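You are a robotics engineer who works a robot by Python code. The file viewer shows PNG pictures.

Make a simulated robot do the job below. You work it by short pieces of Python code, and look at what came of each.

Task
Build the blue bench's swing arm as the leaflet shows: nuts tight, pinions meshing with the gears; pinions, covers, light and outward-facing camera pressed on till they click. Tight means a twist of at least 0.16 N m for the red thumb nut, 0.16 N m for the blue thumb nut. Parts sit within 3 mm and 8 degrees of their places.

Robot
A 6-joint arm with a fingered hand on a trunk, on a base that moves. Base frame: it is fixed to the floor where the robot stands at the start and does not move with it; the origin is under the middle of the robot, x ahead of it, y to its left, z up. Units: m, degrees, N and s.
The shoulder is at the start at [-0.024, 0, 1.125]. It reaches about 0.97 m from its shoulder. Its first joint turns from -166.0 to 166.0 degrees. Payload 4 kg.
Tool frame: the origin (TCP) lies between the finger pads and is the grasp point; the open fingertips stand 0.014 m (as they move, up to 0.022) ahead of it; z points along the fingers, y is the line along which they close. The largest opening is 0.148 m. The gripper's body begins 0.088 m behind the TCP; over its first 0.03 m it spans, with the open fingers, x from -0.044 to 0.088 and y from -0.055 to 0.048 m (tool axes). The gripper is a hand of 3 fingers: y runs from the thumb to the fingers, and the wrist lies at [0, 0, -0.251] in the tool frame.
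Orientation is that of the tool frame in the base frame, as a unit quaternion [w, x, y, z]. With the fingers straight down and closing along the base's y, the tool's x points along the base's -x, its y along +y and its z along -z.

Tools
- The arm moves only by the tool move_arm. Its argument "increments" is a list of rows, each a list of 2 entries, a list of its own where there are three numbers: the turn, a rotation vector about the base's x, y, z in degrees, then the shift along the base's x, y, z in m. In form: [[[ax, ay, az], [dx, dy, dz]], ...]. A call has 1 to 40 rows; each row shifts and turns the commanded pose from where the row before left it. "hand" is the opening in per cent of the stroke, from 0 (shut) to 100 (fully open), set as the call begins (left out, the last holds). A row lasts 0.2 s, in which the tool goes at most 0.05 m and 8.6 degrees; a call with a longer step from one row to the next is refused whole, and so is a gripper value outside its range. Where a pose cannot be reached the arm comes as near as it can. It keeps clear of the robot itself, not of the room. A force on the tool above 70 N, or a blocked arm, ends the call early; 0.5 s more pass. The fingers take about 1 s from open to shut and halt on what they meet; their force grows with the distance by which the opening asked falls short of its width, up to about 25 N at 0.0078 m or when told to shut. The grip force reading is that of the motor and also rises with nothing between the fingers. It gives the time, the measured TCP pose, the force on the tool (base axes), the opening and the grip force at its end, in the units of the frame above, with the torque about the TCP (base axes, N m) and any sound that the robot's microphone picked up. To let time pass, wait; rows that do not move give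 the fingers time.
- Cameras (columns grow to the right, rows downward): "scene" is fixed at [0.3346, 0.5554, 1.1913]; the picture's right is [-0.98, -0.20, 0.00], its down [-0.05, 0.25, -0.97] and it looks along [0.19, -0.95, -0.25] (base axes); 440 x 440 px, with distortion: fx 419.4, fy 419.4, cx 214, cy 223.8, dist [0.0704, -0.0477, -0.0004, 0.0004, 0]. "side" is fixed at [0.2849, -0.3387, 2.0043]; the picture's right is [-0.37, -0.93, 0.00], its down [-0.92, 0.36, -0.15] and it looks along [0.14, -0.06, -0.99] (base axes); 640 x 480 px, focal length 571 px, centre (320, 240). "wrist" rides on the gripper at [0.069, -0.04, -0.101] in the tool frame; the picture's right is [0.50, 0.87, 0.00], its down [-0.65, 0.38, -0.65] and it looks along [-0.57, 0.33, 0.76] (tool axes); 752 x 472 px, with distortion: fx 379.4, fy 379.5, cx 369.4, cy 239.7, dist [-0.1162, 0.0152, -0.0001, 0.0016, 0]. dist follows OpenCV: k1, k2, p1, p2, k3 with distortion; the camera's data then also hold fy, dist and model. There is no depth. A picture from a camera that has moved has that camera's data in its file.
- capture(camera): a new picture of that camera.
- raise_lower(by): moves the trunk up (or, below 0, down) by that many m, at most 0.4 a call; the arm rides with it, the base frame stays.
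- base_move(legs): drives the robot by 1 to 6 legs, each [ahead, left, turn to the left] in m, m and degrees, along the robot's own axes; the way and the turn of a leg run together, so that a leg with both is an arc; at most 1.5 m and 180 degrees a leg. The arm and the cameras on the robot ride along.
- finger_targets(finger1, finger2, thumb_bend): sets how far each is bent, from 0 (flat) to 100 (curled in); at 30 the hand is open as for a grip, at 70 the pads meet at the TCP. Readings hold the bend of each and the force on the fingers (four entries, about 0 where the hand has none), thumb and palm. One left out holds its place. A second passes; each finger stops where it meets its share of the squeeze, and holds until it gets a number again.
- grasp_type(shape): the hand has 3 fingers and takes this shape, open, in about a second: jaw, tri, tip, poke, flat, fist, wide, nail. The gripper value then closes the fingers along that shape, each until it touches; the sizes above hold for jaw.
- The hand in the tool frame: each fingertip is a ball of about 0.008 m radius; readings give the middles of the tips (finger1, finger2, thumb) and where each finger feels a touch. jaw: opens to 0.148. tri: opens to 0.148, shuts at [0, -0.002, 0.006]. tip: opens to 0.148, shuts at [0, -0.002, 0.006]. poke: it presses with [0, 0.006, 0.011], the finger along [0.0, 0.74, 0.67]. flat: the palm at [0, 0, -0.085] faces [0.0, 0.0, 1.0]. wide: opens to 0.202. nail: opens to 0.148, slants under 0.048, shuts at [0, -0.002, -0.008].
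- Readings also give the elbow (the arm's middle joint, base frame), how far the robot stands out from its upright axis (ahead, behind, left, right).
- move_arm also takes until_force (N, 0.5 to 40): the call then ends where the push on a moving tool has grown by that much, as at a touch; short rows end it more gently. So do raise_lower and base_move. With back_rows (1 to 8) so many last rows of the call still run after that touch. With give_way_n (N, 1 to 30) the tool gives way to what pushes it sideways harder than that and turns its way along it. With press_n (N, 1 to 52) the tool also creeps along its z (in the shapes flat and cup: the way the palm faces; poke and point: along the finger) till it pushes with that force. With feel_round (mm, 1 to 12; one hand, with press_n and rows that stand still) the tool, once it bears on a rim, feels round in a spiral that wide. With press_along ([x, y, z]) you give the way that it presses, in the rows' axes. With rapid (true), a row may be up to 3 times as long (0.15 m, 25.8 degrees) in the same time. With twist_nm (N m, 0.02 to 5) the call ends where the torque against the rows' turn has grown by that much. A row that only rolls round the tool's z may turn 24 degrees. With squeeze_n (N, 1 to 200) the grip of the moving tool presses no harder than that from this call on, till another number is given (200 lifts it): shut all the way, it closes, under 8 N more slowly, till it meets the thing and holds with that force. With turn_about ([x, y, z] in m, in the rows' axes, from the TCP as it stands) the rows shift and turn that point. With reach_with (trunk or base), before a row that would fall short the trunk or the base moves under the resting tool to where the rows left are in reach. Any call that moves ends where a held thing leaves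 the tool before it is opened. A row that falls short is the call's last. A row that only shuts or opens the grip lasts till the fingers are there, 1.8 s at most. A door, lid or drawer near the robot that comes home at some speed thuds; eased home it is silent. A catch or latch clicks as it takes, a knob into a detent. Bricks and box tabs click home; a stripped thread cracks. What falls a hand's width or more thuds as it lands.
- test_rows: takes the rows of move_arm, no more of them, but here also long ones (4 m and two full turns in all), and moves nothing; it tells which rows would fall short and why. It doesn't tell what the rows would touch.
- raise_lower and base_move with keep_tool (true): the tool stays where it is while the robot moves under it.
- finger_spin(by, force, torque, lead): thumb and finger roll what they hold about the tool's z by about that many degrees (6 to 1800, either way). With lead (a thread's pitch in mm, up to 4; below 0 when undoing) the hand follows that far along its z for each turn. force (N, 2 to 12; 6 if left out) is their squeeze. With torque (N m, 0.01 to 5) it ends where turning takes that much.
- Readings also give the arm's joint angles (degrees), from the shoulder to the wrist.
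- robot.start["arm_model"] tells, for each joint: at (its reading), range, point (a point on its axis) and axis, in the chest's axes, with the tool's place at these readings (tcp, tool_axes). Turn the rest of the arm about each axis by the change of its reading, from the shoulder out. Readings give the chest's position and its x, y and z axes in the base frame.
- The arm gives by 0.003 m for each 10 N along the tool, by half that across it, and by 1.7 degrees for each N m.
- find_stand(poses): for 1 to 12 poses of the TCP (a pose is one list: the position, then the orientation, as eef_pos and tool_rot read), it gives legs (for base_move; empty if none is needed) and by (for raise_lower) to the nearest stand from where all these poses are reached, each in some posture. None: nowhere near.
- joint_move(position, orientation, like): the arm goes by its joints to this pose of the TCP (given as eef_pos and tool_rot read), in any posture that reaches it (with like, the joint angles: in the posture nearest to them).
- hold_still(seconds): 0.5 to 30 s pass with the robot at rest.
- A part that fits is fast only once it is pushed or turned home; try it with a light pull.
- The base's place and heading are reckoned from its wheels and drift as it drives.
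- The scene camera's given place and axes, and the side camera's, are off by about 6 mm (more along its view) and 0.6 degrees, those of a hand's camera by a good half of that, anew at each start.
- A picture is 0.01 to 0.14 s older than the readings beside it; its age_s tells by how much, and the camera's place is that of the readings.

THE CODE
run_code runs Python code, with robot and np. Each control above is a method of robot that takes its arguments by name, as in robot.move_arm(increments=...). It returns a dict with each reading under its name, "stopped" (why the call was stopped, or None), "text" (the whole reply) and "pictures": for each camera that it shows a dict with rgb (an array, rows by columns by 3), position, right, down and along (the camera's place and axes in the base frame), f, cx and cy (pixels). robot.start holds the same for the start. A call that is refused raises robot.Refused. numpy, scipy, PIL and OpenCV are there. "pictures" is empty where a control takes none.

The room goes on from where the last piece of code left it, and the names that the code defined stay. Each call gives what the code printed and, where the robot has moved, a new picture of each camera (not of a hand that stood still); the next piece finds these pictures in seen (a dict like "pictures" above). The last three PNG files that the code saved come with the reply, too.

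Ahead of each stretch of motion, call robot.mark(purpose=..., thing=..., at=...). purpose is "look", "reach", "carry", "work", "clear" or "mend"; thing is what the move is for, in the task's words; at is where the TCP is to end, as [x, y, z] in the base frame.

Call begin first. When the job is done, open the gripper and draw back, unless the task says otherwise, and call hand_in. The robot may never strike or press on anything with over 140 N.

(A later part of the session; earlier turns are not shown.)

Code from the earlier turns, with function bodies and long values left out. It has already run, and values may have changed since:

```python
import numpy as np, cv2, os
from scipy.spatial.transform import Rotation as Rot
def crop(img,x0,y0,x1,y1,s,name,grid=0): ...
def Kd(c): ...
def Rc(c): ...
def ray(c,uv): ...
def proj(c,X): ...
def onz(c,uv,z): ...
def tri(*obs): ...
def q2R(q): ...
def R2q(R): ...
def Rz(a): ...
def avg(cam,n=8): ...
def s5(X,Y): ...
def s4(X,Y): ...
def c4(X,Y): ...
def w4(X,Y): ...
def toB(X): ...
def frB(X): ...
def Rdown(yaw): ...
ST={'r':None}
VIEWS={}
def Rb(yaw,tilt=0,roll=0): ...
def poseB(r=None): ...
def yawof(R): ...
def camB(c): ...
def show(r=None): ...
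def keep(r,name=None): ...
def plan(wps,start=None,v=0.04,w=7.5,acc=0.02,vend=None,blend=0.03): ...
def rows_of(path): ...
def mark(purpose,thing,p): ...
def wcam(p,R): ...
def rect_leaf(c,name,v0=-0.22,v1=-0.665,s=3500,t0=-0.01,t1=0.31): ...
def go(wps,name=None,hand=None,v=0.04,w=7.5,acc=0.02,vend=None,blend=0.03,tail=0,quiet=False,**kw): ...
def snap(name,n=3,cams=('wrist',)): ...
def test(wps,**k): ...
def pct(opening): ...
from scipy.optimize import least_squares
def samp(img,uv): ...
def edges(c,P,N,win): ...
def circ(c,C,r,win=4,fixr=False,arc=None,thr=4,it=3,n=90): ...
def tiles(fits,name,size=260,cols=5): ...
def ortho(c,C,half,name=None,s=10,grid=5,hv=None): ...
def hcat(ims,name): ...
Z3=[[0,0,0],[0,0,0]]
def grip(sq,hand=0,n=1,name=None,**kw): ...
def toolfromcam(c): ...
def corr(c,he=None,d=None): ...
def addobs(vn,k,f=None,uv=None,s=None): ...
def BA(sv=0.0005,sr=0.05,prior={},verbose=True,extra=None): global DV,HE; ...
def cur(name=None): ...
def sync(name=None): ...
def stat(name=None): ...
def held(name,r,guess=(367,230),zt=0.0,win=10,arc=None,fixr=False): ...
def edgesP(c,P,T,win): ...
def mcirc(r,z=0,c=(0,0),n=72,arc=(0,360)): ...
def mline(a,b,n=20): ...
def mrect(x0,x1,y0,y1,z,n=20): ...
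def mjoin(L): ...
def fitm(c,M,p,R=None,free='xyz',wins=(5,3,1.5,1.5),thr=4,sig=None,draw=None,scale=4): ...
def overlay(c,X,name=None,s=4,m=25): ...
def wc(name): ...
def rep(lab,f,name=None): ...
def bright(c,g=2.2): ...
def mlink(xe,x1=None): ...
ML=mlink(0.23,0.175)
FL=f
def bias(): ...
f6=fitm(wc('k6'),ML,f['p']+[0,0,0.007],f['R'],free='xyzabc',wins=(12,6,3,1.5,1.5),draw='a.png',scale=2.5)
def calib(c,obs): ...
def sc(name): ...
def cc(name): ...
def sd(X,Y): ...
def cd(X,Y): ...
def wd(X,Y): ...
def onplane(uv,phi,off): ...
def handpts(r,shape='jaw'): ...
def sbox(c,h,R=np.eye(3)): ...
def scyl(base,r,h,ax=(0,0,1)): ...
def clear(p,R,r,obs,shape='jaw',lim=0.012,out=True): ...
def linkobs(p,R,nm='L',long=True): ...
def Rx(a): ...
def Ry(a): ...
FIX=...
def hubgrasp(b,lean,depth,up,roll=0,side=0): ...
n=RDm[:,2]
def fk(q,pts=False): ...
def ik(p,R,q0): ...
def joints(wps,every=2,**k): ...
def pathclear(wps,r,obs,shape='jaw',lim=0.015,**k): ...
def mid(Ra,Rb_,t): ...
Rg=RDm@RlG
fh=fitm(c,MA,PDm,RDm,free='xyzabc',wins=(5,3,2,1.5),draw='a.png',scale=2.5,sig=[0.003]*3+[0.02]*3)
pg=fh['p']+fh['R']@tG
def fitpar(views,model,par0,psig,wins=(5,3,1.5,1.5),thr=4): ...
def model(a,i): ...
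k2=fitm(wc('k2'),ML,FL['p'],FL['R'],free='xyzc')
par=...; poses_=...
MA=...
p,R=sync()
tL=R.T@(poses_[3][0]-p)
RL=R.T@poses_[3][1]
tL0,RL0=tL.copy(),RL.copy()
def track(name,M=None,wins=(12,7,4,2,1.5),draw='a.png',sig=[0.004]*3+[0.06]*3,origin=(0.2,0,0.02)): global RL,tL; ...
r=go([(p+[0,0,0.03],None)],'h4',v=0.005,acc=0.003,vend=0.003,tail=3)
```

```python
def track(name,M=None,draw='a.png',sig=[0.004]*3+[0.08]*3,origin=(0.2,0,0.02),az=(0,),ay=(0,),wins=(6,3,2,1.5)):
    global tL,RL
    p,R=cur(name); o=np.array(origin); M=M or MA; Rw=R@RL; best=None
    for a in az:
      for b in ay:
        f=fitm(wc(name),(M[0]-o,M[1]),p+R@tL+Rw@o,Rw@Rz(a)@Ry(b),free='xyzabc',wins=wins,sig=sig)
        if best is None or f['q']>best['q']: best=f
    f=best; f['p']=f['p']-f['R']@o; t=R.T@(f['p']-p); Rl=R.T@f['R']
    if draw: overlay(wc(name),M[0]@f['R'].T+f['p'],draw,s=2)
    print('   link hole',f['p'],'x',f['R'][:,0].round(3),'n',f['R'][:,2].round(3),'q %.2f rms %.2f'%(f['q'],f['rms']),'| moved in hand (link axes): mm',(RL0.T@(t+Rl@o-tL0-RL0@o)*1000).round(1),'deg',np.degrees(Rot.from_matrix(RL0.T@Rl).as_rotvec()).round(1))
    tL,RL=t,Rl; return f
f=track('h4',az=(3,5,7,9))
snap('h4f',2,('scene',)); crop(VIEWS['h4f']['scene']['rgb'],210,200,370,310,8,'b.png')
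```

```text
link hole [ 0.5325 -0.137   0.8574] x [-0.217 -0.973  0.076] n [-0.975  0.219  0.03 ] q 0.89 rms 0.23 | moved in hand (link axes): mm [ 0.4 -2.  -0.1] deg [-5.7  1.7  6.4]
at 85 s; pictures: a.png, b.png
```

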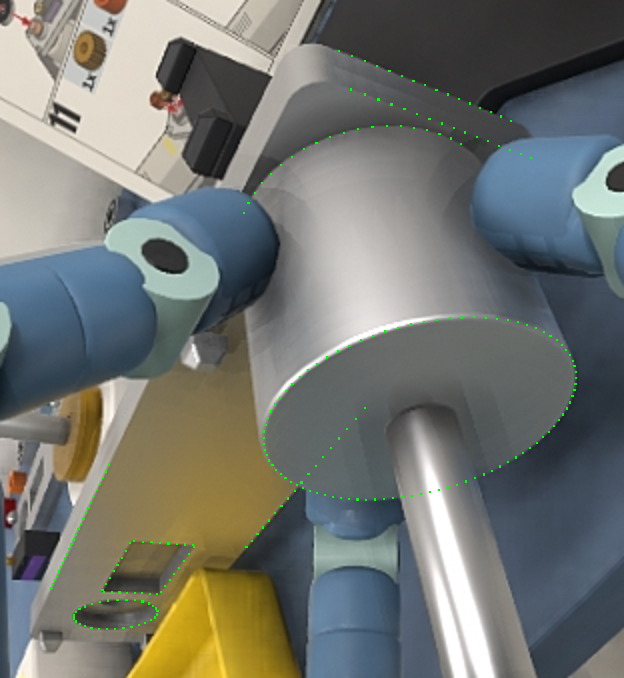

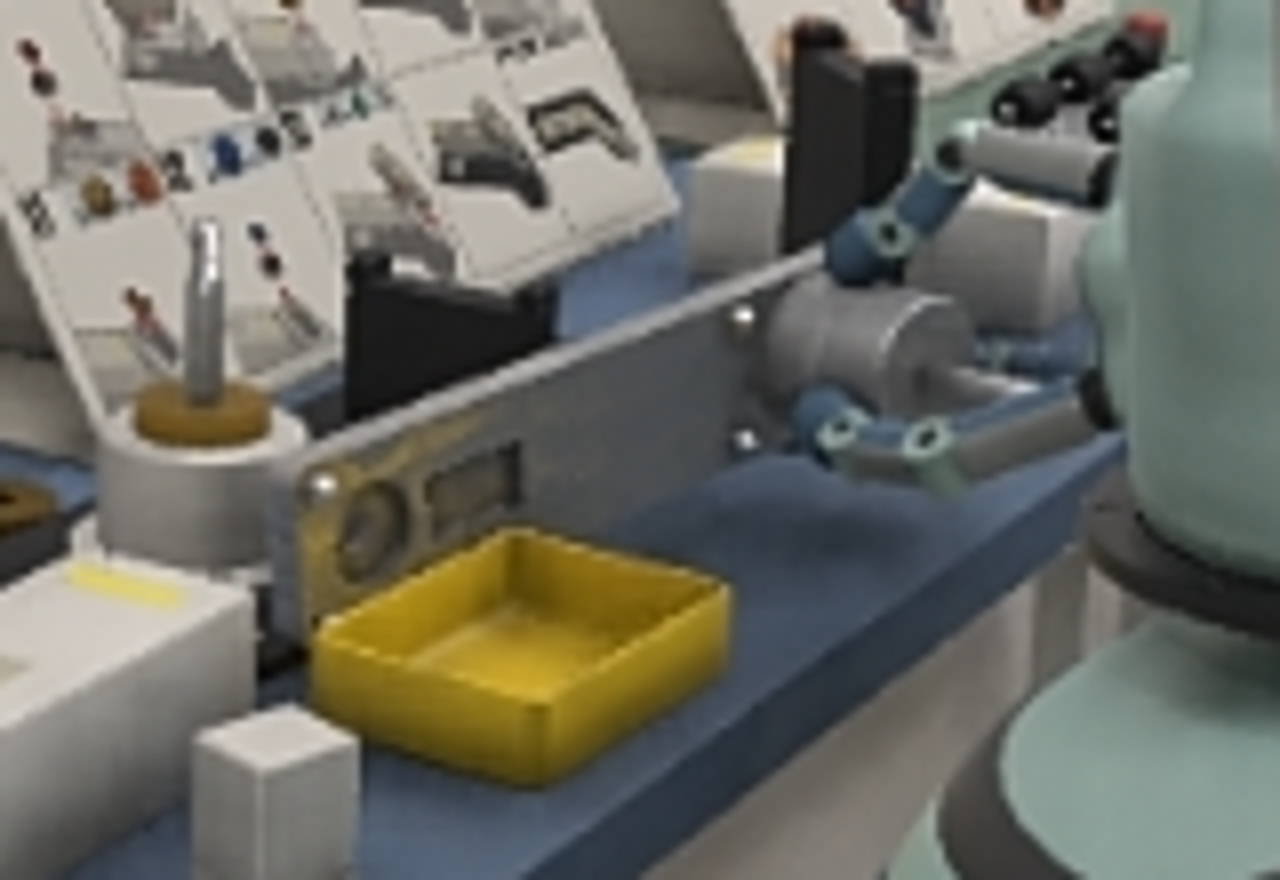

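```python
for i in range(2):
    r=keep(robot.hold_still(seconds=1.5)); show()
snap('h5'); f=track('h5')
```

```text
t 86.3 p [ 0.4627 -0.3244  0.8864] yaw 83.1 z [ 0.951 -0.124 -0.283] F [ 0.6  0.5 -4. ] M [-0.29  0.18  0.  ] open 0.0441 gf 24.4 stop None
   ff [23.6, 23.4, 0.0, 0.0, 14.2, 0.0] tips [[0.0296, 0.0151, 0.0048], [-0.0311, 0.0181, 0.0052], [-0.0002, -0.022, 0.0039]] q [87.1, 57.2, 0.0, 141.9, 102.4, 84.8, -18.0]
   > mean force: [0.19, -0.05, -4.59]
   > touch: [[0.0245, 0.0146, 0.0057], [-0.0261, 0.0181, 0.0045], [0.0002, -0.0165, 0.005]]
t 87.8 p [ 0.4626 -0.3245  0.8865] yaw 83.1 z [ 0.951 -0.124 -0.283] F [ 0.  -0.5 -4.7] M [-0.27  0.13  0.05] open 0.0439 gf 24.9 stop None
   ff [24.0, 24.1, 0.1, 0.1, 12.5, 0.0] tips [[0.0281, 0.0165, 0.0047], [-0.0311, 0.0181, 0.0052], [0.0004, -0.0201, 0.0047]] q [87.1, 57.2, 0.0, 141.8, 102.4, 84.8, -18.0]
   > mean force: [-0.11, 0.23, -4.86]
   > touch: [[0.0227, 0.0159, 0.0045], [-0.0273, 0.018, 0.0055], [-0.0002, -0.0152, 0.0045]]
   link hole [ 0.5318 -0.1356  0.8604] x [-0.223 -0.973  0.051] n [-0.971  0.227  0.074] q 0.85 rms 0.20 | moved in hand (link axes): mm [-1.  -3.4  0.6] deg [-8.4  1.2  5.4]
at 88 s; pictures: scene, wrist, side, a.png
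```

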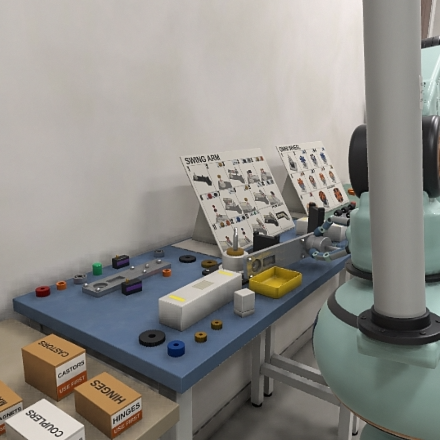

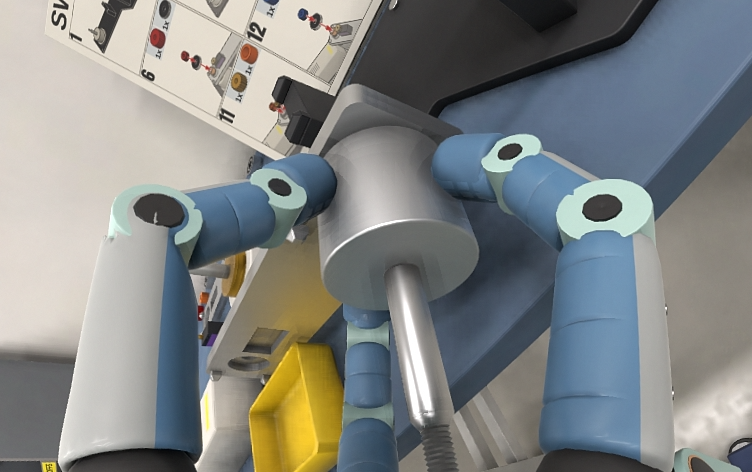

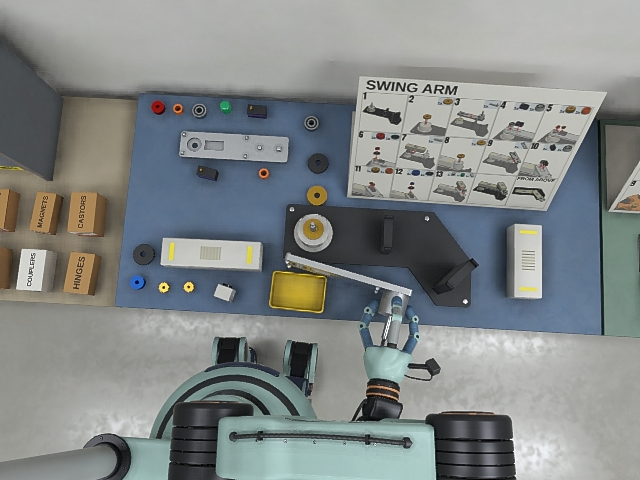

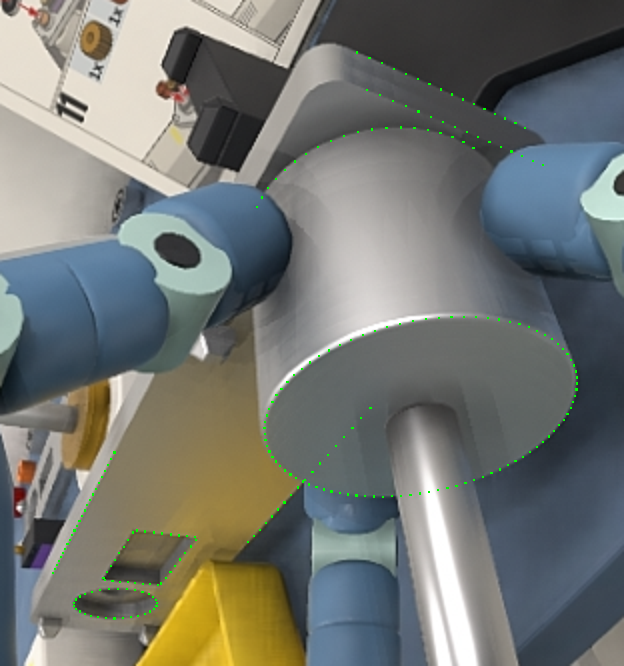

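```python
p,R=sync()
mark('mend','long link',p+[0.002,0,-0.033])
r=go([(p+[0.002,0,-0.027],None)],v=0.006,acc=0.005,vend=0.002,until_force=6); stat()
r=keep(robot.move_arm(increments=[Z3]*4,hand=pct(0.062))); show(); stat()
snap('h6',3,('wrist','scene','side'))
p,R=cur('h6'); tL=R.T@(poses_[3][0]-p); RL=R.T@poses_[3][1]
f=track('h6')
print('tips',(np.array(r['fingertips'])@R.T+p))
```

```text
t 89.8 p [ 0.4636 -0.3252  0.8632] yaw 82.3 z [ 0.952 -0.118 -0.283] F [-0.5 -0.2 -0.8] M [-0.01 -0.04  0.02] open 0.0441 gf 24.7 stop stopped in row 6: the force on the tool changed by as much as was asked; the commanded pose now lies on the row's line, as far along as the tool got
   ff [23.1, 25.9, 0.0, 0.0, 13.6, 0.1] tips [[0.026, 0.0186, 0.0054], [-0.0325, 0.0159, 0.0052], [0.0001, -0.0211, 0.0037]] q [86.2, 61.4, 0.0, 139.3, 103.2, 85.5, -19.4]
   > touch: [[0.0214, 0.0164, 0.0051], [-0.0295, 0.0164, 0.0056], [-0.0011, -0.0163, 0.0054]]
   > joints allow a turn about the tool's z of: [190.0, -150.0]
   > stopped in row 6: the force on the tool changed by as much as was asked; the commanded pose now lies on the row's line, as far along as the tool got
   read-cmd mm [0. 0. 0.]
   cam-pose [ 0.4632 -0.3254  0.8618] yaw 82.64 z [ 0.9516 -0.1195 -0.2833]
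t 91.4 p [ 0.4643 -0.3244  0.8632] yaw 84.0 z [ 0.952 -0.122 -0.281] F [-0.2  0.8 -0.8] M [0.01 0.   0.  ] open 0.0642 gf 0.0 stop None
   ff [0.0, 1.3, 0.0, 0.0, 0.1, 0.0] tips [[0.034, 0.0199, 0.0059], [-0.0348, 0.0206, 0.0065], [0.0005, -0.0392, 0.0054]] q [86.1, 61.7, 0.0, 139.3, 103.4, 85.7, -20.0]
   > mean force: [-0.18, 0.24, -0.13]
   > touch: [-, [-0.0286, 0.0199, 0.0048], -]
   > joints allow a turn about the tool's z of: [190.0, -150.0]
   cam-pose [ 0.4625 -0.3243  0.8611] yaw 84.25 z [ 0.9527 -0.12   -0.2792]
   link hole [ 0.5371 -0.1343  0.8606] x [-0.237 -0.969 -0.066] n [-0.966  0.243 -0.093] q 0.49 rms 0.34 | moved in hand (link axes): mm [-3.5 -7.3  0.5] deg [ 0.8  0.1 -1.4]
tips [[ 0.4584 -0.3582  0.8406]
 [ 0.4672 -0.29    0.8393]
 [ 0.4785 -0.3266  0.8972]]
at 91 s; pictures: scene, wrist, side, a.png
```

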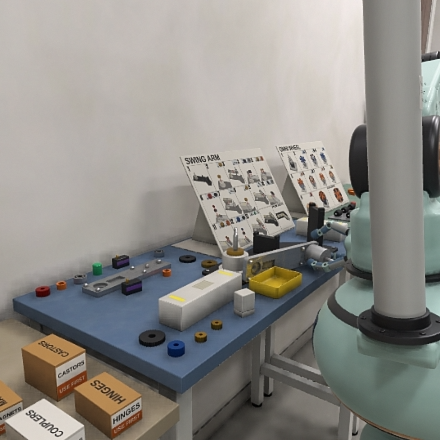

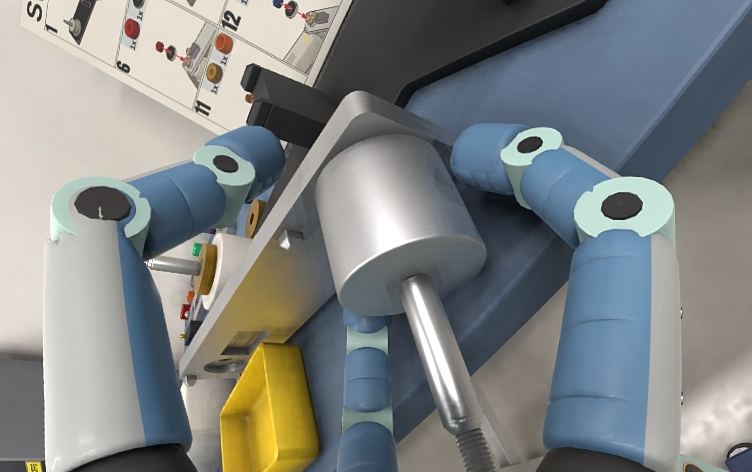

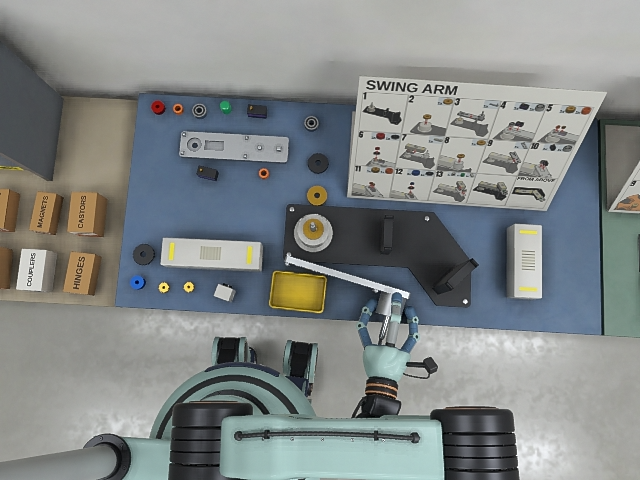

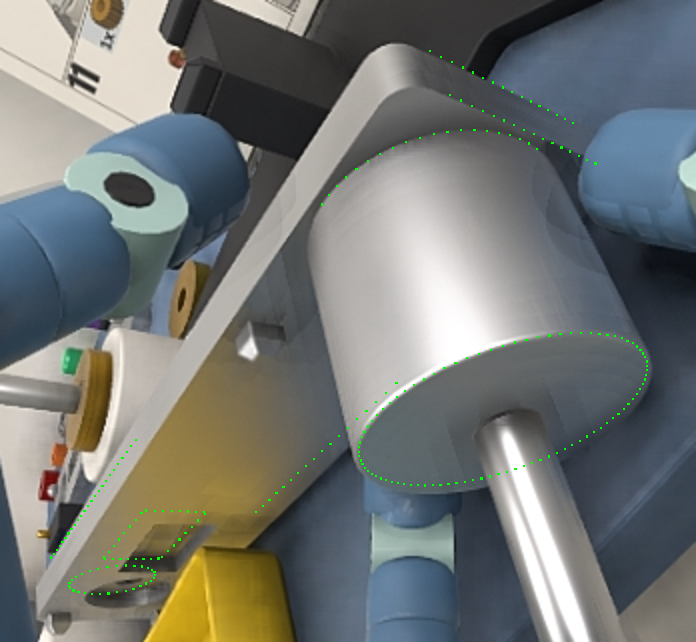

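```python
f=track('h6',az=(0,1.5,3),ay=(-1,1))
PD2,RD2=f['p'],f['R']; hubc=PD2+RD2@[0.1994,0,0.022]; print('hub mid',hubc)
OB={**FIX,**linkobs(PD2,RD2)}
p,R=sync()
for b in (17,20,23):
  for up in (0.002,0.004):
    t,Rl=hubgrasp(b,6,0.0235,up,4); R_=RD2@Rl
    # level the two lower fingers
    a=np.degrees(np.arctan2(R_[2,0],-R_[2,1])); R_=R_@Rz(a); p_=PD2+RD2@t
    print(b,up,p_,R_[:,2].round(3),R_[2,0].round(4),a); clear(p_,R_,0.037,OB); clear(p_,R_,0.032,OB)
```

```text
link hole [ 0.5318 -0.1335  0.8547] x [-0.222 -0.974 -0.032] n [-0.972  0.224 -0.074] q 0.84 rms 0.23 | moved in hand (link axes): mm [-2.3 -5.8  2.5] deg [-0.3  1.1  0.5]
hub mid [ 0.4661 -0.3229  0.8467]
17 0.002 [ 0.4605 -0.323   0.85  ] [ 0.971 -0.107 -0.216] -0.0 0.8033450744778174
   clr bench:f1dist -2.9 Lhub:f2tip 1.1 Lplate:thtip 6.6 Lthr:body 10.0
   clr Lhub:f2tip -3.8 bench:f1dist -1.1 Lplate:thtip 5.1 Lthr:body 10.0
17 0.004 [ 0.4603 -0.323   0.852 ] [ 0.971 -0.107 -0.216] -0.0 0.8033450744778174
   clr bench:f1dist -0.9 Lhub:f2tip 0.2 Lplate:thtip 8.0 Lthr:body 10.3
   clr Lhub:f2tip -4.7 bench:f1dist 0.9 Lplate:thtip 6.0 Lthr:body 10.3
20 0.002 [ 0.4606 -0.323   0.8503] [ 0.958 -0.103 -0.266] -0.0 0.4460070239909003
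   clr bench:f1dist -1.8 Lhub:f2tip 0.8 Lplate:thtip 4.8 Lthr:body 11.0
   clr Lhub:f2tip -4.0 bench:f1dist -0.1 Lplate:thtip 3.4 Lthr:body 11.0
20 0.004 [ 0.4604 -0.3231  0.8523] [ 0.958 -0.103 -0.266] -0.0 0.4460070239909003
   clr Lhub:f2tip -0.1 bench:f1dist 0.1 Lplate:thtip 6.4 Lthr:body 11.7
   clr Lhub:f2tip -4.9 bench:f1dist 1.9 Lplate:thtip 4.4 Lthr:body 11.7
23 0.002 [ 0.4606 -0.3231  0.8506] [ 0.944 -0.098 -0.316] -0.0 0.07305572700089548
   clr bench:f1dist -0.7 Lhub:f2tip 0.5 Lplate:thtip 3.1
   clr Lhub:f2tip -4.3 bench:f1dist 1.0 Lplate:thtip 1.7
23 0.004 [ 0.4605 -0.3231  0.8526] [ 0.944 -0.098 -0.316] -0.0 0.07305572700089548
   clr Lhub:f2tip -0.4 bench:f1dist 1.3 Lplate:thtip 4.7
   clr Lhub:f2tip -5.1 Lplate:thtip 2.7 bench:f1dist 3.0
at 91 s; pictures: a.png
```

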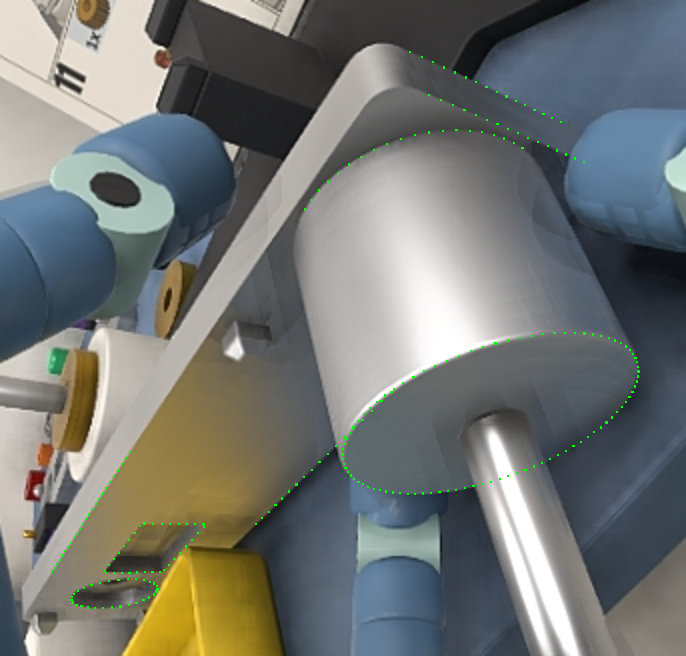

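```python
t,Rl=hubgrasp(23,6,0.0228,0.000,4); Rg=RD2@Rl; pg=PD2+RD2@t
mark('mend','long link',pg)
r=go([(pg+[0,0.0005,0.005],Rg),(pg+[0,0.0005,-0.001],Rg)],v=0.002,w=1.5,acc=0.002,vend=0.001,blend=0.001,hand=pct(0.058),until_force=5); stat()
p,R=cur(); print('tips',(np.array(r['fingertips'])@R.T+p))
r=grip(200,n=4,name='h7'); stat()
p,R=cur('h7'); tL=R.T@(PD2-p); RL=R.T@RD2; tL0,RL0=tL.copy(),RL.copy()
f=track('h7'); print('hub axis at tips, tool mm',(tL+RL@[0.1994,0,0.021])*1000)
```

```text
t 93.4 p [ 0.4628 -0.3221  0.8491] yaw 84.4 z [ 0.942 -0.101 -0.321] F [-1.3 -0.5  3.2] M [0.01 0.03 0.  ] open 0.057 gf 0.0 stop None
   ff [1.2, 1.6, 0.1, 0.0, 0.0, 0.0] tips [[0.0317, 0.0179, 0.006], [-0.033, 0.017, 0.0053], [-0.0002, -0.0369, 0.0062]] q [85.9, 62.1, 0.0, 138.6, 103.4, 83.1, -19.9]
   > touch: [[0.0447, 0.0336, -0.0079], [-0.0445, 0.0332, -0.0075], -]
   > joints allow a turn about the tool's z of: [190.0, -150.0]
   read-cmd mm [2.6 0.2 1.5]
   cam-pose [ 0.4616 -0.3227  0.8477] yaw 84.36 z [ 0.9413 -0.102  -0.3217]
tips [[ 0.4582 -0.3543  0.8289]
 [ 0.4647 -0.2899  0.8298]
 [ 0.4793 -0.3243  0.8806]]
t 94.7 p [ 0.4628 -0.3221  0.8481] yaw 85.1 z [ 0.944 -0.102 -0.315] F [ 2.5 -0.   3. ] M [-0.06 -0.13 -0.02] open 0.0489 gf 25.0 stop None
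   ff [22.3, 20.5, 0.0, 0.0, 22.9, 0.0] tips [[0.0268, 0.016, 0.0063], [-0.0261, 0.0153, 0.0052], [-0.0001, -0.033, 0.005]] q [85.8, 62.4, 0.0, 138.5, 103.5, 83.5, -20.1]
   > mean force: [0.69, -0.17, 1.72]
   > touch: [[0.0233, 0.0124, 0.0052], [-0.0218, 0.0137, 0.0039], [0.0009, -0.03, 0.007]]
   > joints allow a turn about the tool's z of: [190.0, -150.0]
   cam-pose [ 0.4617 -0.3225  0.8468] yaw 84.90 z [ 0.943  -0.1049 -0.3157]
   link hole [ 0.5296 -0.1352  0.8532] x [-0.21  -0.977 -0.029] n [-0.976  0.211 -0.058] q 0.81 rms 0.22 | moved in hand (link axes): mm [ 2.4 -0.7 -0.7] deg [-1.   0.8  0.1]
hub axis at tips, tool mm [ 2.5021 -1.1764  5.85  ]
at 95 s; pictures: scene, wrist, side, a.png
```

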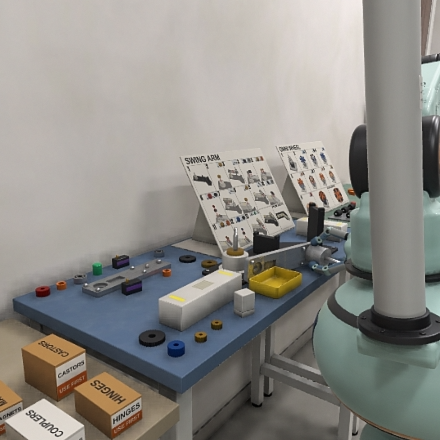

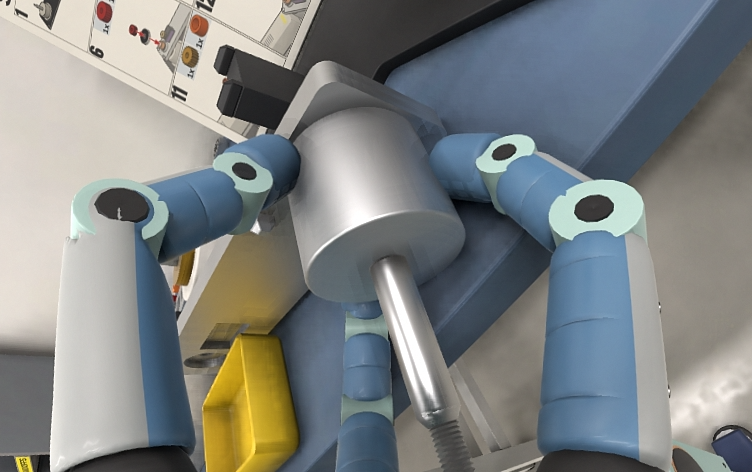

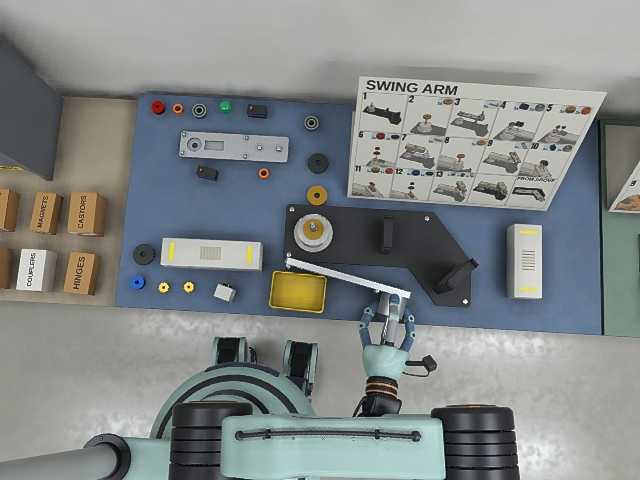

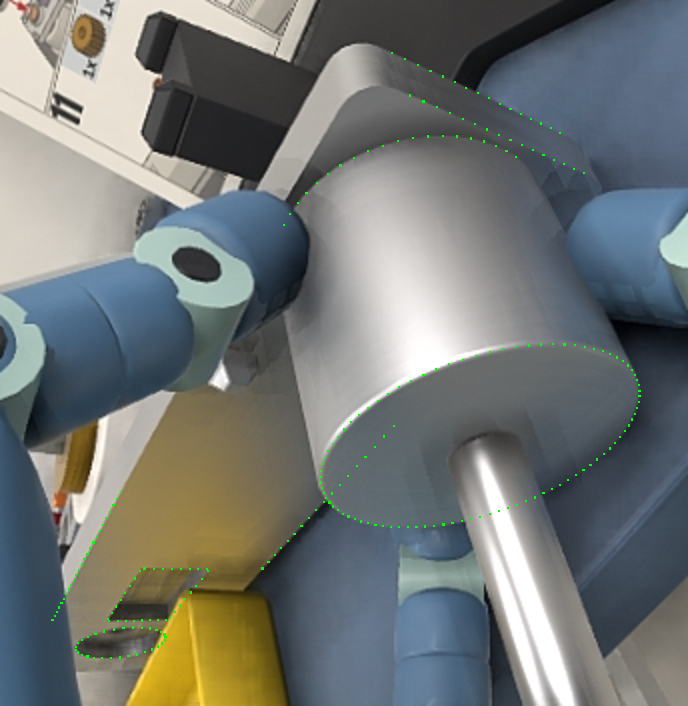

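```python
p,R=sync()
Rlift=Rot.from_rotvec(-np.radians(5)*f['R'][:,2]).as_matrix()@R
print('hole end after compensation',(Rlift@RL)[:,0])
RLexp=RL@Rx(-8)
Rflat=Rz(-90-6)@Ry(4)@RLexp.T
print((Rflat@RLexp).round(3),Rflat[:,2])
wp=[(p+[0.003,-0.004,0.045],Rlift),([0.475,-0.345,0.925],mid(Rlift,Rflat,0.3)),([0.485,-0.345,0.935],Rflat)]
pathclear(wp,0.032,{k:v for k,v in FIX.items() if k!='bench'},lim=0.03); test(wp,v=0.02,w=5)
joints(wp,every=2)
def linkclear(wps,obs,M,**k):
    best={}
    for p,R in plan(wps,ST['cmd'],v=0.008,w=2,acc=0.008):
        X=(M@RL.T+tL)@R.T+p
        for kk,fn in obs.items():
            d=fn(X).min()
            if kk not in best or d<best[kk][0]: best[kk]=(d,p.round(3))
    print('   part',{k:(round(float(d)*1000,1),p.tolist()) for k,(d,p) in best.items() if d<0.02})
BOX=np.array([[x,y,z] for x in np.linspace(-0.03,0.228,27) for y in(-0.028,0,0.028) for z in(-0.012,0)])
linkclear(wp,FIX,BOX)
```

```text
hole end after compensation [-0.2033 -0.9722 -0.1163]
[[-0.104  0.995 -0.007]
 [-0.992 -0.105 -0.069]
 [-0.07   0.     0.998]] [-0.2229  0.1772 -0.9586]
21 every row is in reach
fingertips at the last pose, as now bent (base frame): [[0.267, -0.532, 0.93], [0.293, -0.487, 0.94], [0.323, -0.53, 0.925]]
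0 [ 0.462 -0.322  0.847] [ 86.  63.   0. 139. 104.  84. -20.] [array([ 0.28, -0.39,  1.26]), array([ 0.23, -0.3 ,  0.93])]
2 [ 0.465 -0.327  0.89 ] [ 87.  54.   0. 141. 100.  81.  -9.] [array([ 0.28, -0.36,  1.31]), array([ 0.23, -0.31,  0.97])]
4 [ 0.471 -0.337  0.912] [ 83.  38.   0. 142.  99.  65.   7.] [array([ 0.3 , -0.29,  1.39]), array([ 0.26, -0.33,  1.05])]
6 [ 0.476 -0.345  0.926] [ 77.  26.   0. 139.  89.  49.  28.] [array([ 0.32, -0.23,  1.44]), array([ 0.31, -0.35,  1.11])]
8 [ 0.478 -0.345  0.928] [ 69.  21.   0. 134.  69.  38.  55.] [array([ 0.34, -0.19,  1.45]), array([ 0.36, -0.36,  1.15])]
10 [ 0.481 -0.345  0.931] [ 62.  20.   0. 127.  39.  36.  89.] [array([ 0.35, -0.18,  1.45]), array([ 0.42, -0.37,  1.17])]
12 [ 0.483 -0.345  0.933] [ 55.  22.   0. 118.  15.  44. 116.] [array([ 0.38, -0.18,  1.44]), array([ 0.49, -0.38,  1.18])]
14 [ 0.485 -0.345  0.935] [ 51.  26.   0. 112.   5.  53. 128.] [array([ 0.4 , -0.19,  1.43]), array([ 0.53, -0.39,  1.18])]
15 [ 0.485 -0.345  0.935] [ 50.  26.   0. 111.   3.  54. 130.] [array([ 0.4 , -0.19,  1.42]), array([ 0.54, -0.39,  1.18])]
   part {'bench': (-1.4, [0.462, -0.322, 0.847]), 'plate': (0.8, [0.462, -0.322, 0.847]), 'tray': (-3.0, [0.462, -0.322, 0.847])}
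at 95 s; pictures: scene, wrist, side
```

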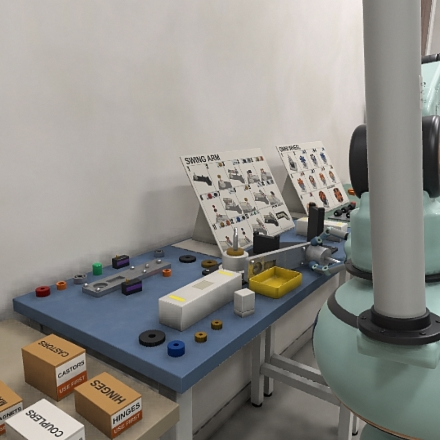

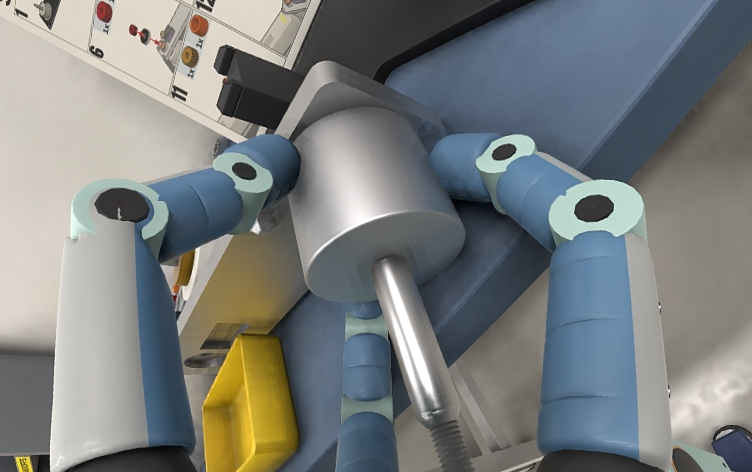

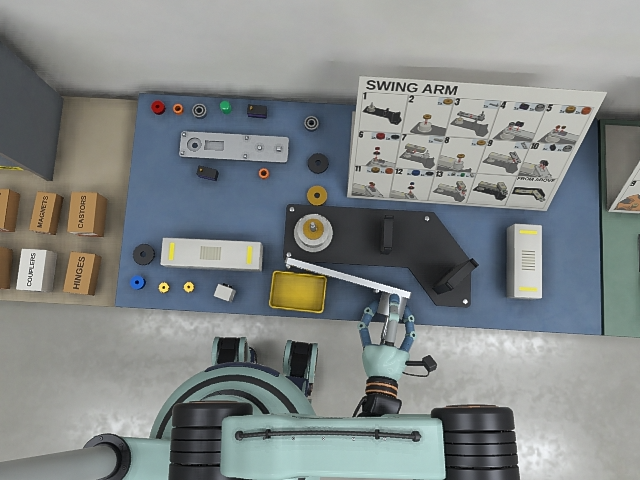

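```python
mark('mend','long link',wp[-1][0])
r=go(wp,'h8',v=0.018,w=5,acc=0.005,vend=0.004); stat()
RL=RLexp; tL=tL0+RL0@[0.2,0,0.02]-RL@[0.2,0,0.02]
f=track('h8',az=(-2,1,4),ay=(-8,-4,0)); print('hub axis at tips, tool mm',(tL+RL@[0.1994,0,0.021])*1000)
```

```text
t 99.9 p [ 0.4859 -0.3447  0.9368] yaw 88.9 z [-0.225  0.183 -0.957] F [-0.   0.5 -4.5] M [-0.3   0.04 -0.01] open 0.0477 gf 24.8 stop None
   ff [25.0, 23.7, 0.1, 0.2, 20.0, 0.1] tips [[0.0264, 0.0162, 0.0048], [-0.0264, 0.0159, 0.0063], [-0.0003, -0.0299, 0.0048]] q [50.0, 26.5, 0.0, 110.4, 3.2, 54.8, 129.6]
   > touch: [[0.0221, 0.0138, 0.0048], [-0.0237, 0.0138, 0.0053], [0.0013, -0.0264, 0.0054]]
   > joints allow a turn about the tool's z of: [40.0, -300.0]
   read-cmd mm [0.9 0.3 1.8]
   cam-pose [ 0.4849 -0.3453  0.9359] yaw 88.94 z [-0.2248  0.1845 -0.9568]
   link hole [ 0.4997 -0.1469  0.91  ] x [-0.083 -0.996 -0.013] n [ 0.008 -0.014  1.   ] q 0.81 rms 0.25 | moved in hand (link axes): mm [ 1.8 -2.3 -1.8] deg [-9.4 -2.8  1.7]
hub axis at tips, tool mm [ 1.9712 -0.3159  7.5104]
at 100 s; pictures: scene, wrist, side, a.png
```

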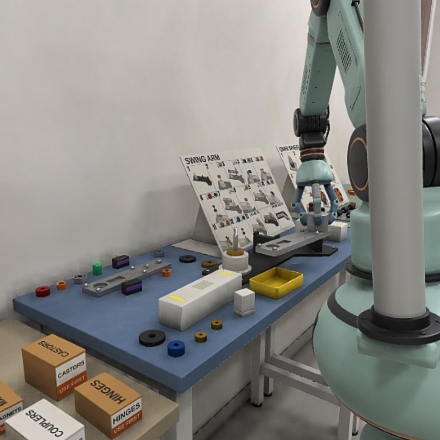

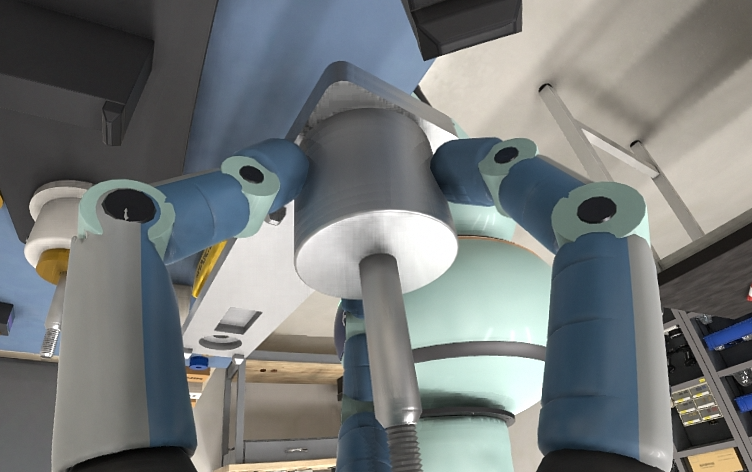

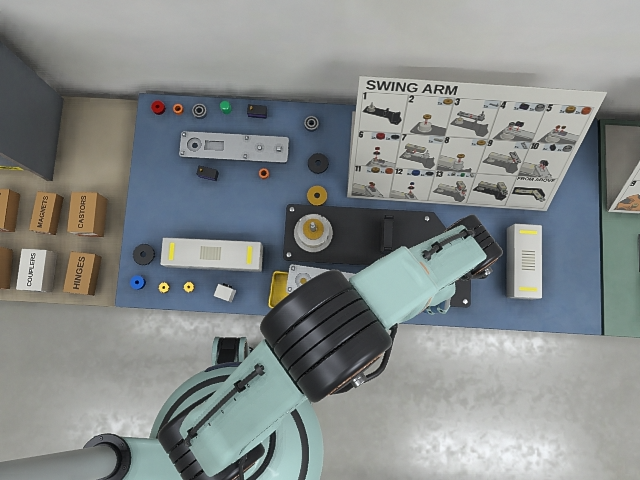

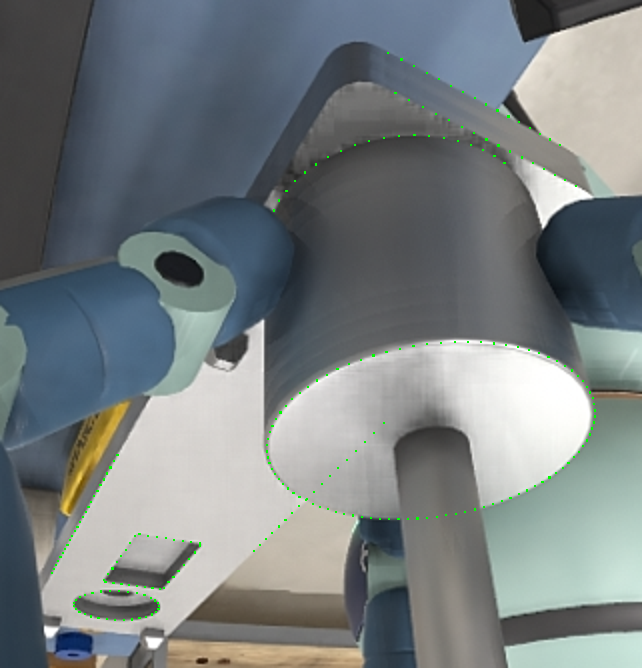

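```python
def hand_for(pl,Rl):
    R=Rl@RL.T; return pl-R@tL,R
sync()
SH1=np.array([0.6068,-0.1555,0.933])
pt,Rt=hand_for(np.array([SH1[0],SH1[1],0.957]),Rz(-90))
wp=[([0.515,-0.35,pt[2]+0.003],mid(ST['cmd'][1],Rt,0.5)),(pt+[0,0,0.003],Rt),(pt,Rt)]
pathclear(wp,0.032,FIX,lim=0.02); linkclear(wp,FIX,BOX)
mark('carry','long link',pt+[0,0,-0.0675])
r=go(wp,'h9',v=0.02,w=5,acc=0.005,vend=0.003); stat()
snap('h9',3,('wrist','scene','side'))
f=track('h9'); print('hub axis at tips, tool mm',(tL+RL@[0.1994,0,0.021])*1000)
s=sc('h9'); c=cc('h9')
hcat([ortho(s,[SH1[0],SH1[1]-0.02,0.957],0.04,s=8,hv=0.06),overlay(c,np.vstack([ML[0]@f['R'].T+f['p'],[SH1]]),None,s=7,m=15)],'b.png')
fs=fitm(s,mlink(0.1),f['p'],f['R'],free='xyc',wins=(2,1.5,1)); rep('side view',fs)
```

```text
part {'sh1': (13.0, [0.608, -0.354, 0.986])}
t 102.8 p [ 0.6083 -0.3523  0.9863] yaw 93.1 z [-0.232  0.152 -0.961] F [ 0.1  0.6 -5.2] M [-0.28 -0.02 -0.02] open 0.0474 gf 25.4 stop None
   ff [26.4, 23.9, 0.0, 0.0, 18.6, 0.0] tips [[0.0263, 0.0164, 0.0047], [-0.0263, 0.0163, 0.0063], [-0.0003, -0.0299, 0.0048]] q [40.5, 31.9, 0.0, 88.0, 2.9, 70.3, 135.9]
   > touch: [[0.0233, 0.0137, 0.0058], [-0.023, 0.0137, 0.0046], [0.0004, -0.0252, 0.0062]]
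   > joints allow a turn about the tool's z of: [30.0, -300.0]
   read-cmd mm [0.1 1.9 0.7]
   cam-pose [ 0.61   -0.3529  0.9861] yaw 93.07 z [-0.2316  0.1511 -0.961 ]
   link hole [ 0.6057 -0.1546  0.9596] x [ 0.013 -1.    -0.011] n [ 0.018 -0.011  1.   ] q 0.80 rms 0.22 | moved in hand (link axes): mm [ 2.4 -2.2 -2. ] deg [-10.3  -1.9   2.7]
hub axis at tips, tool mm [ 2.5626 -0.4163  7.621 ]
   side view p [ 0.6056 -0.1529  0.9596] yaw -89.20 n [ 0.018 -0.011  1.   ] q 0.81 rms 0.25
at 103 s; pictures: scene, wrist, side, a.png, b.png
```

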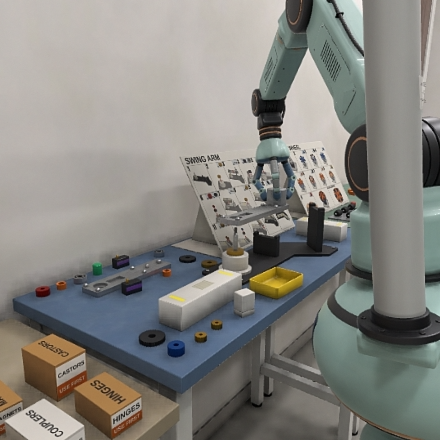

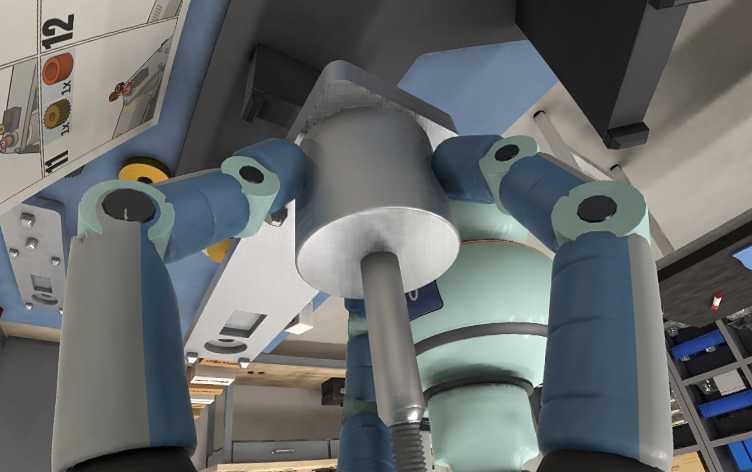

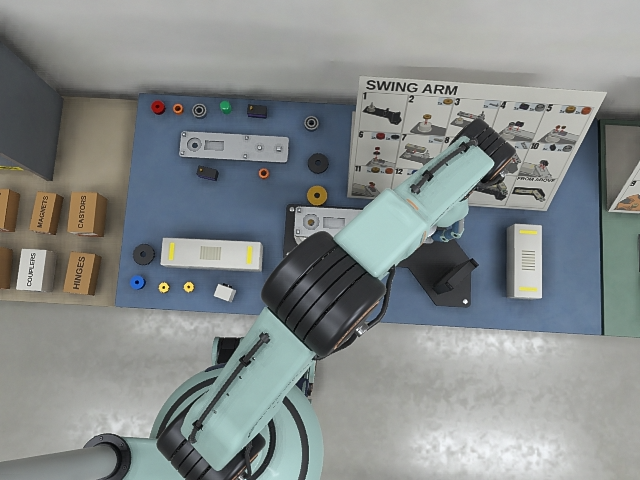

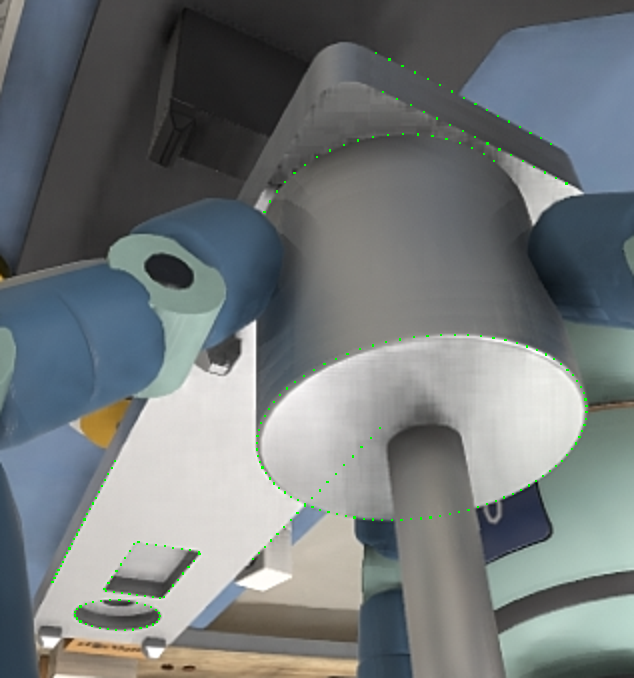

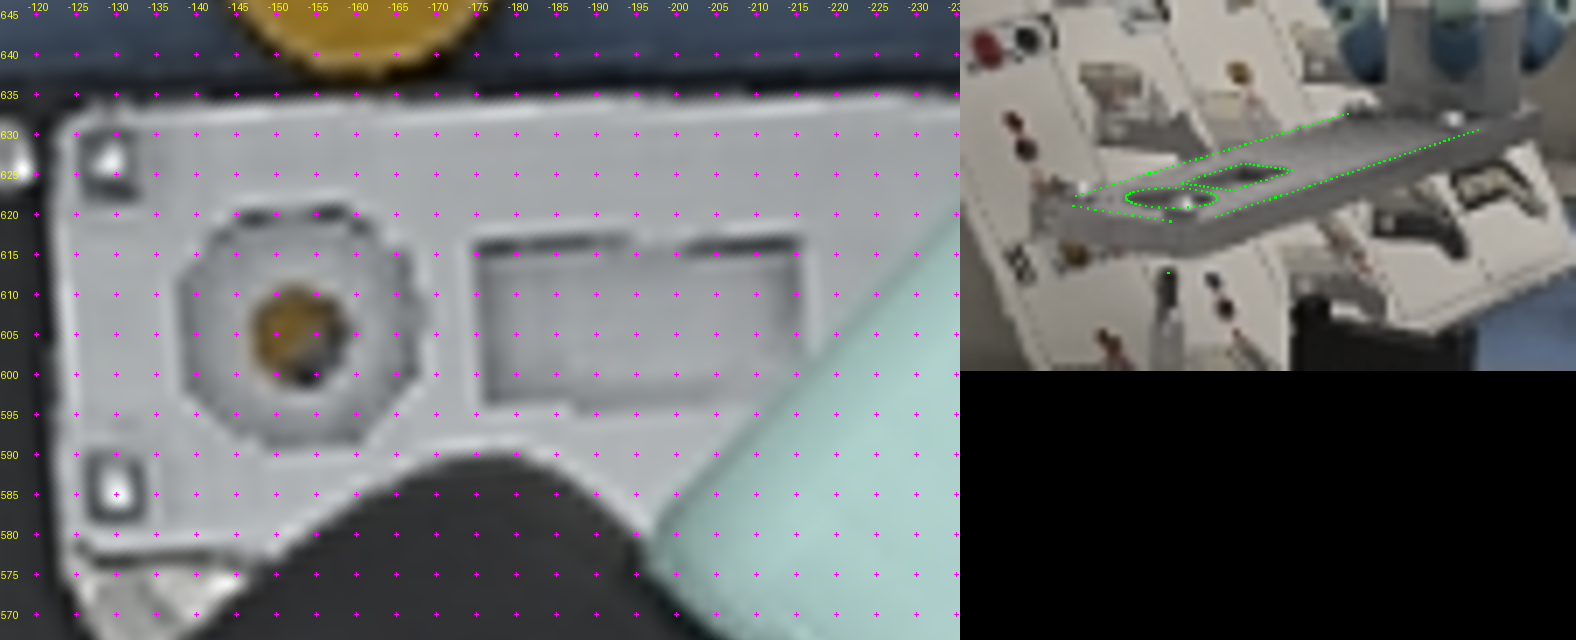

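```python
sync()
corr_v=np.array([0,-0.0009,0])
pt,Rt=hand_for(np.array([SH1[0],SH1[1],0.952])+corr_v,Rz(-90))
r=go([(pt,Rt),(pt+[0,0,-0.022],Rt)],'h10',v=0.005,w=0.8,acc=0.004,vend=0.003,blend=0.002,until_force=2.5); stat()
snap('h10',3,('wrist','scene','side'))
f=track('h10')
s=sc('h10')
fs=fitm(s,mlink(0.1),f['p'],f['R'],free='xyc',wins=(2,1.5,1)); rep('side view',fs)
uv=proj(wc('h10'),f['p'])
hcat([ortho(s,[SH1[0],SH1[1],f['p'][2]],0.03,s=10),crop(wc('h10')['rgb'],uv[0]-45,uv[1]-35,uv[0]+45,uv[1]+35,9,None,grid=10)],'b.png')
print(uv,proj(wc('h10'),SH1))
```

```text
t 104.7 p [ 0.6075 -0.3555  0.9598] yaw 92.2 z [-0.21   0.142 -0.967] F [-0.2 -1.3 -3.9] M [-0.31 -0.   -0.01] open 0.0474 gf 24.7 stop None
   ff [26.4, 23.9, 0.1, 0.0, 18.5, 0.0] tips [[0.0263, 0.0164, 0.0047], [-0.0263, 0.0163, 0.0063], [-0.0003, -0.0299, 0.0048]] q [40.8, 33.3, 0.0, 90.5, 3.5, 65.2, 135.5]
   > touch: [[0.023, 0.0142, 0.0052], [-0.0218, 0.0142, 0.0044], [0.001, -0.0259, 0.0062]]
   > joints allow a turn about the tool's z of: [30.0, -300.0]
   read-cmd mm [-0.5 -1.1  1. ]
   cam-pose [ 0.607  -0.3554  0.9585] yaw 92.44 z [-0.2125  0.1418 -0.9668]
   link hole [ 0.6046 -0.1575  0.9295] x [ 0.006 -1.     0.001] n [0.002 0.001 1.   ] q 0.81 rms 0.20 | moved in hand (link axes): mm [ 2.4 -2.2 -2.1] deg [-10.5  -1.9   2.8]
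   side view p [ 0.6048 -0.1559  0.9295] yaw -89.83 n [0.002 0.001 1.   ] q 0.75 rms 0.26
[225.8143 346.3036] [221.7698 351.3442]
at 105 s; pictures: scene, wrist, side, a.png, b.png
```

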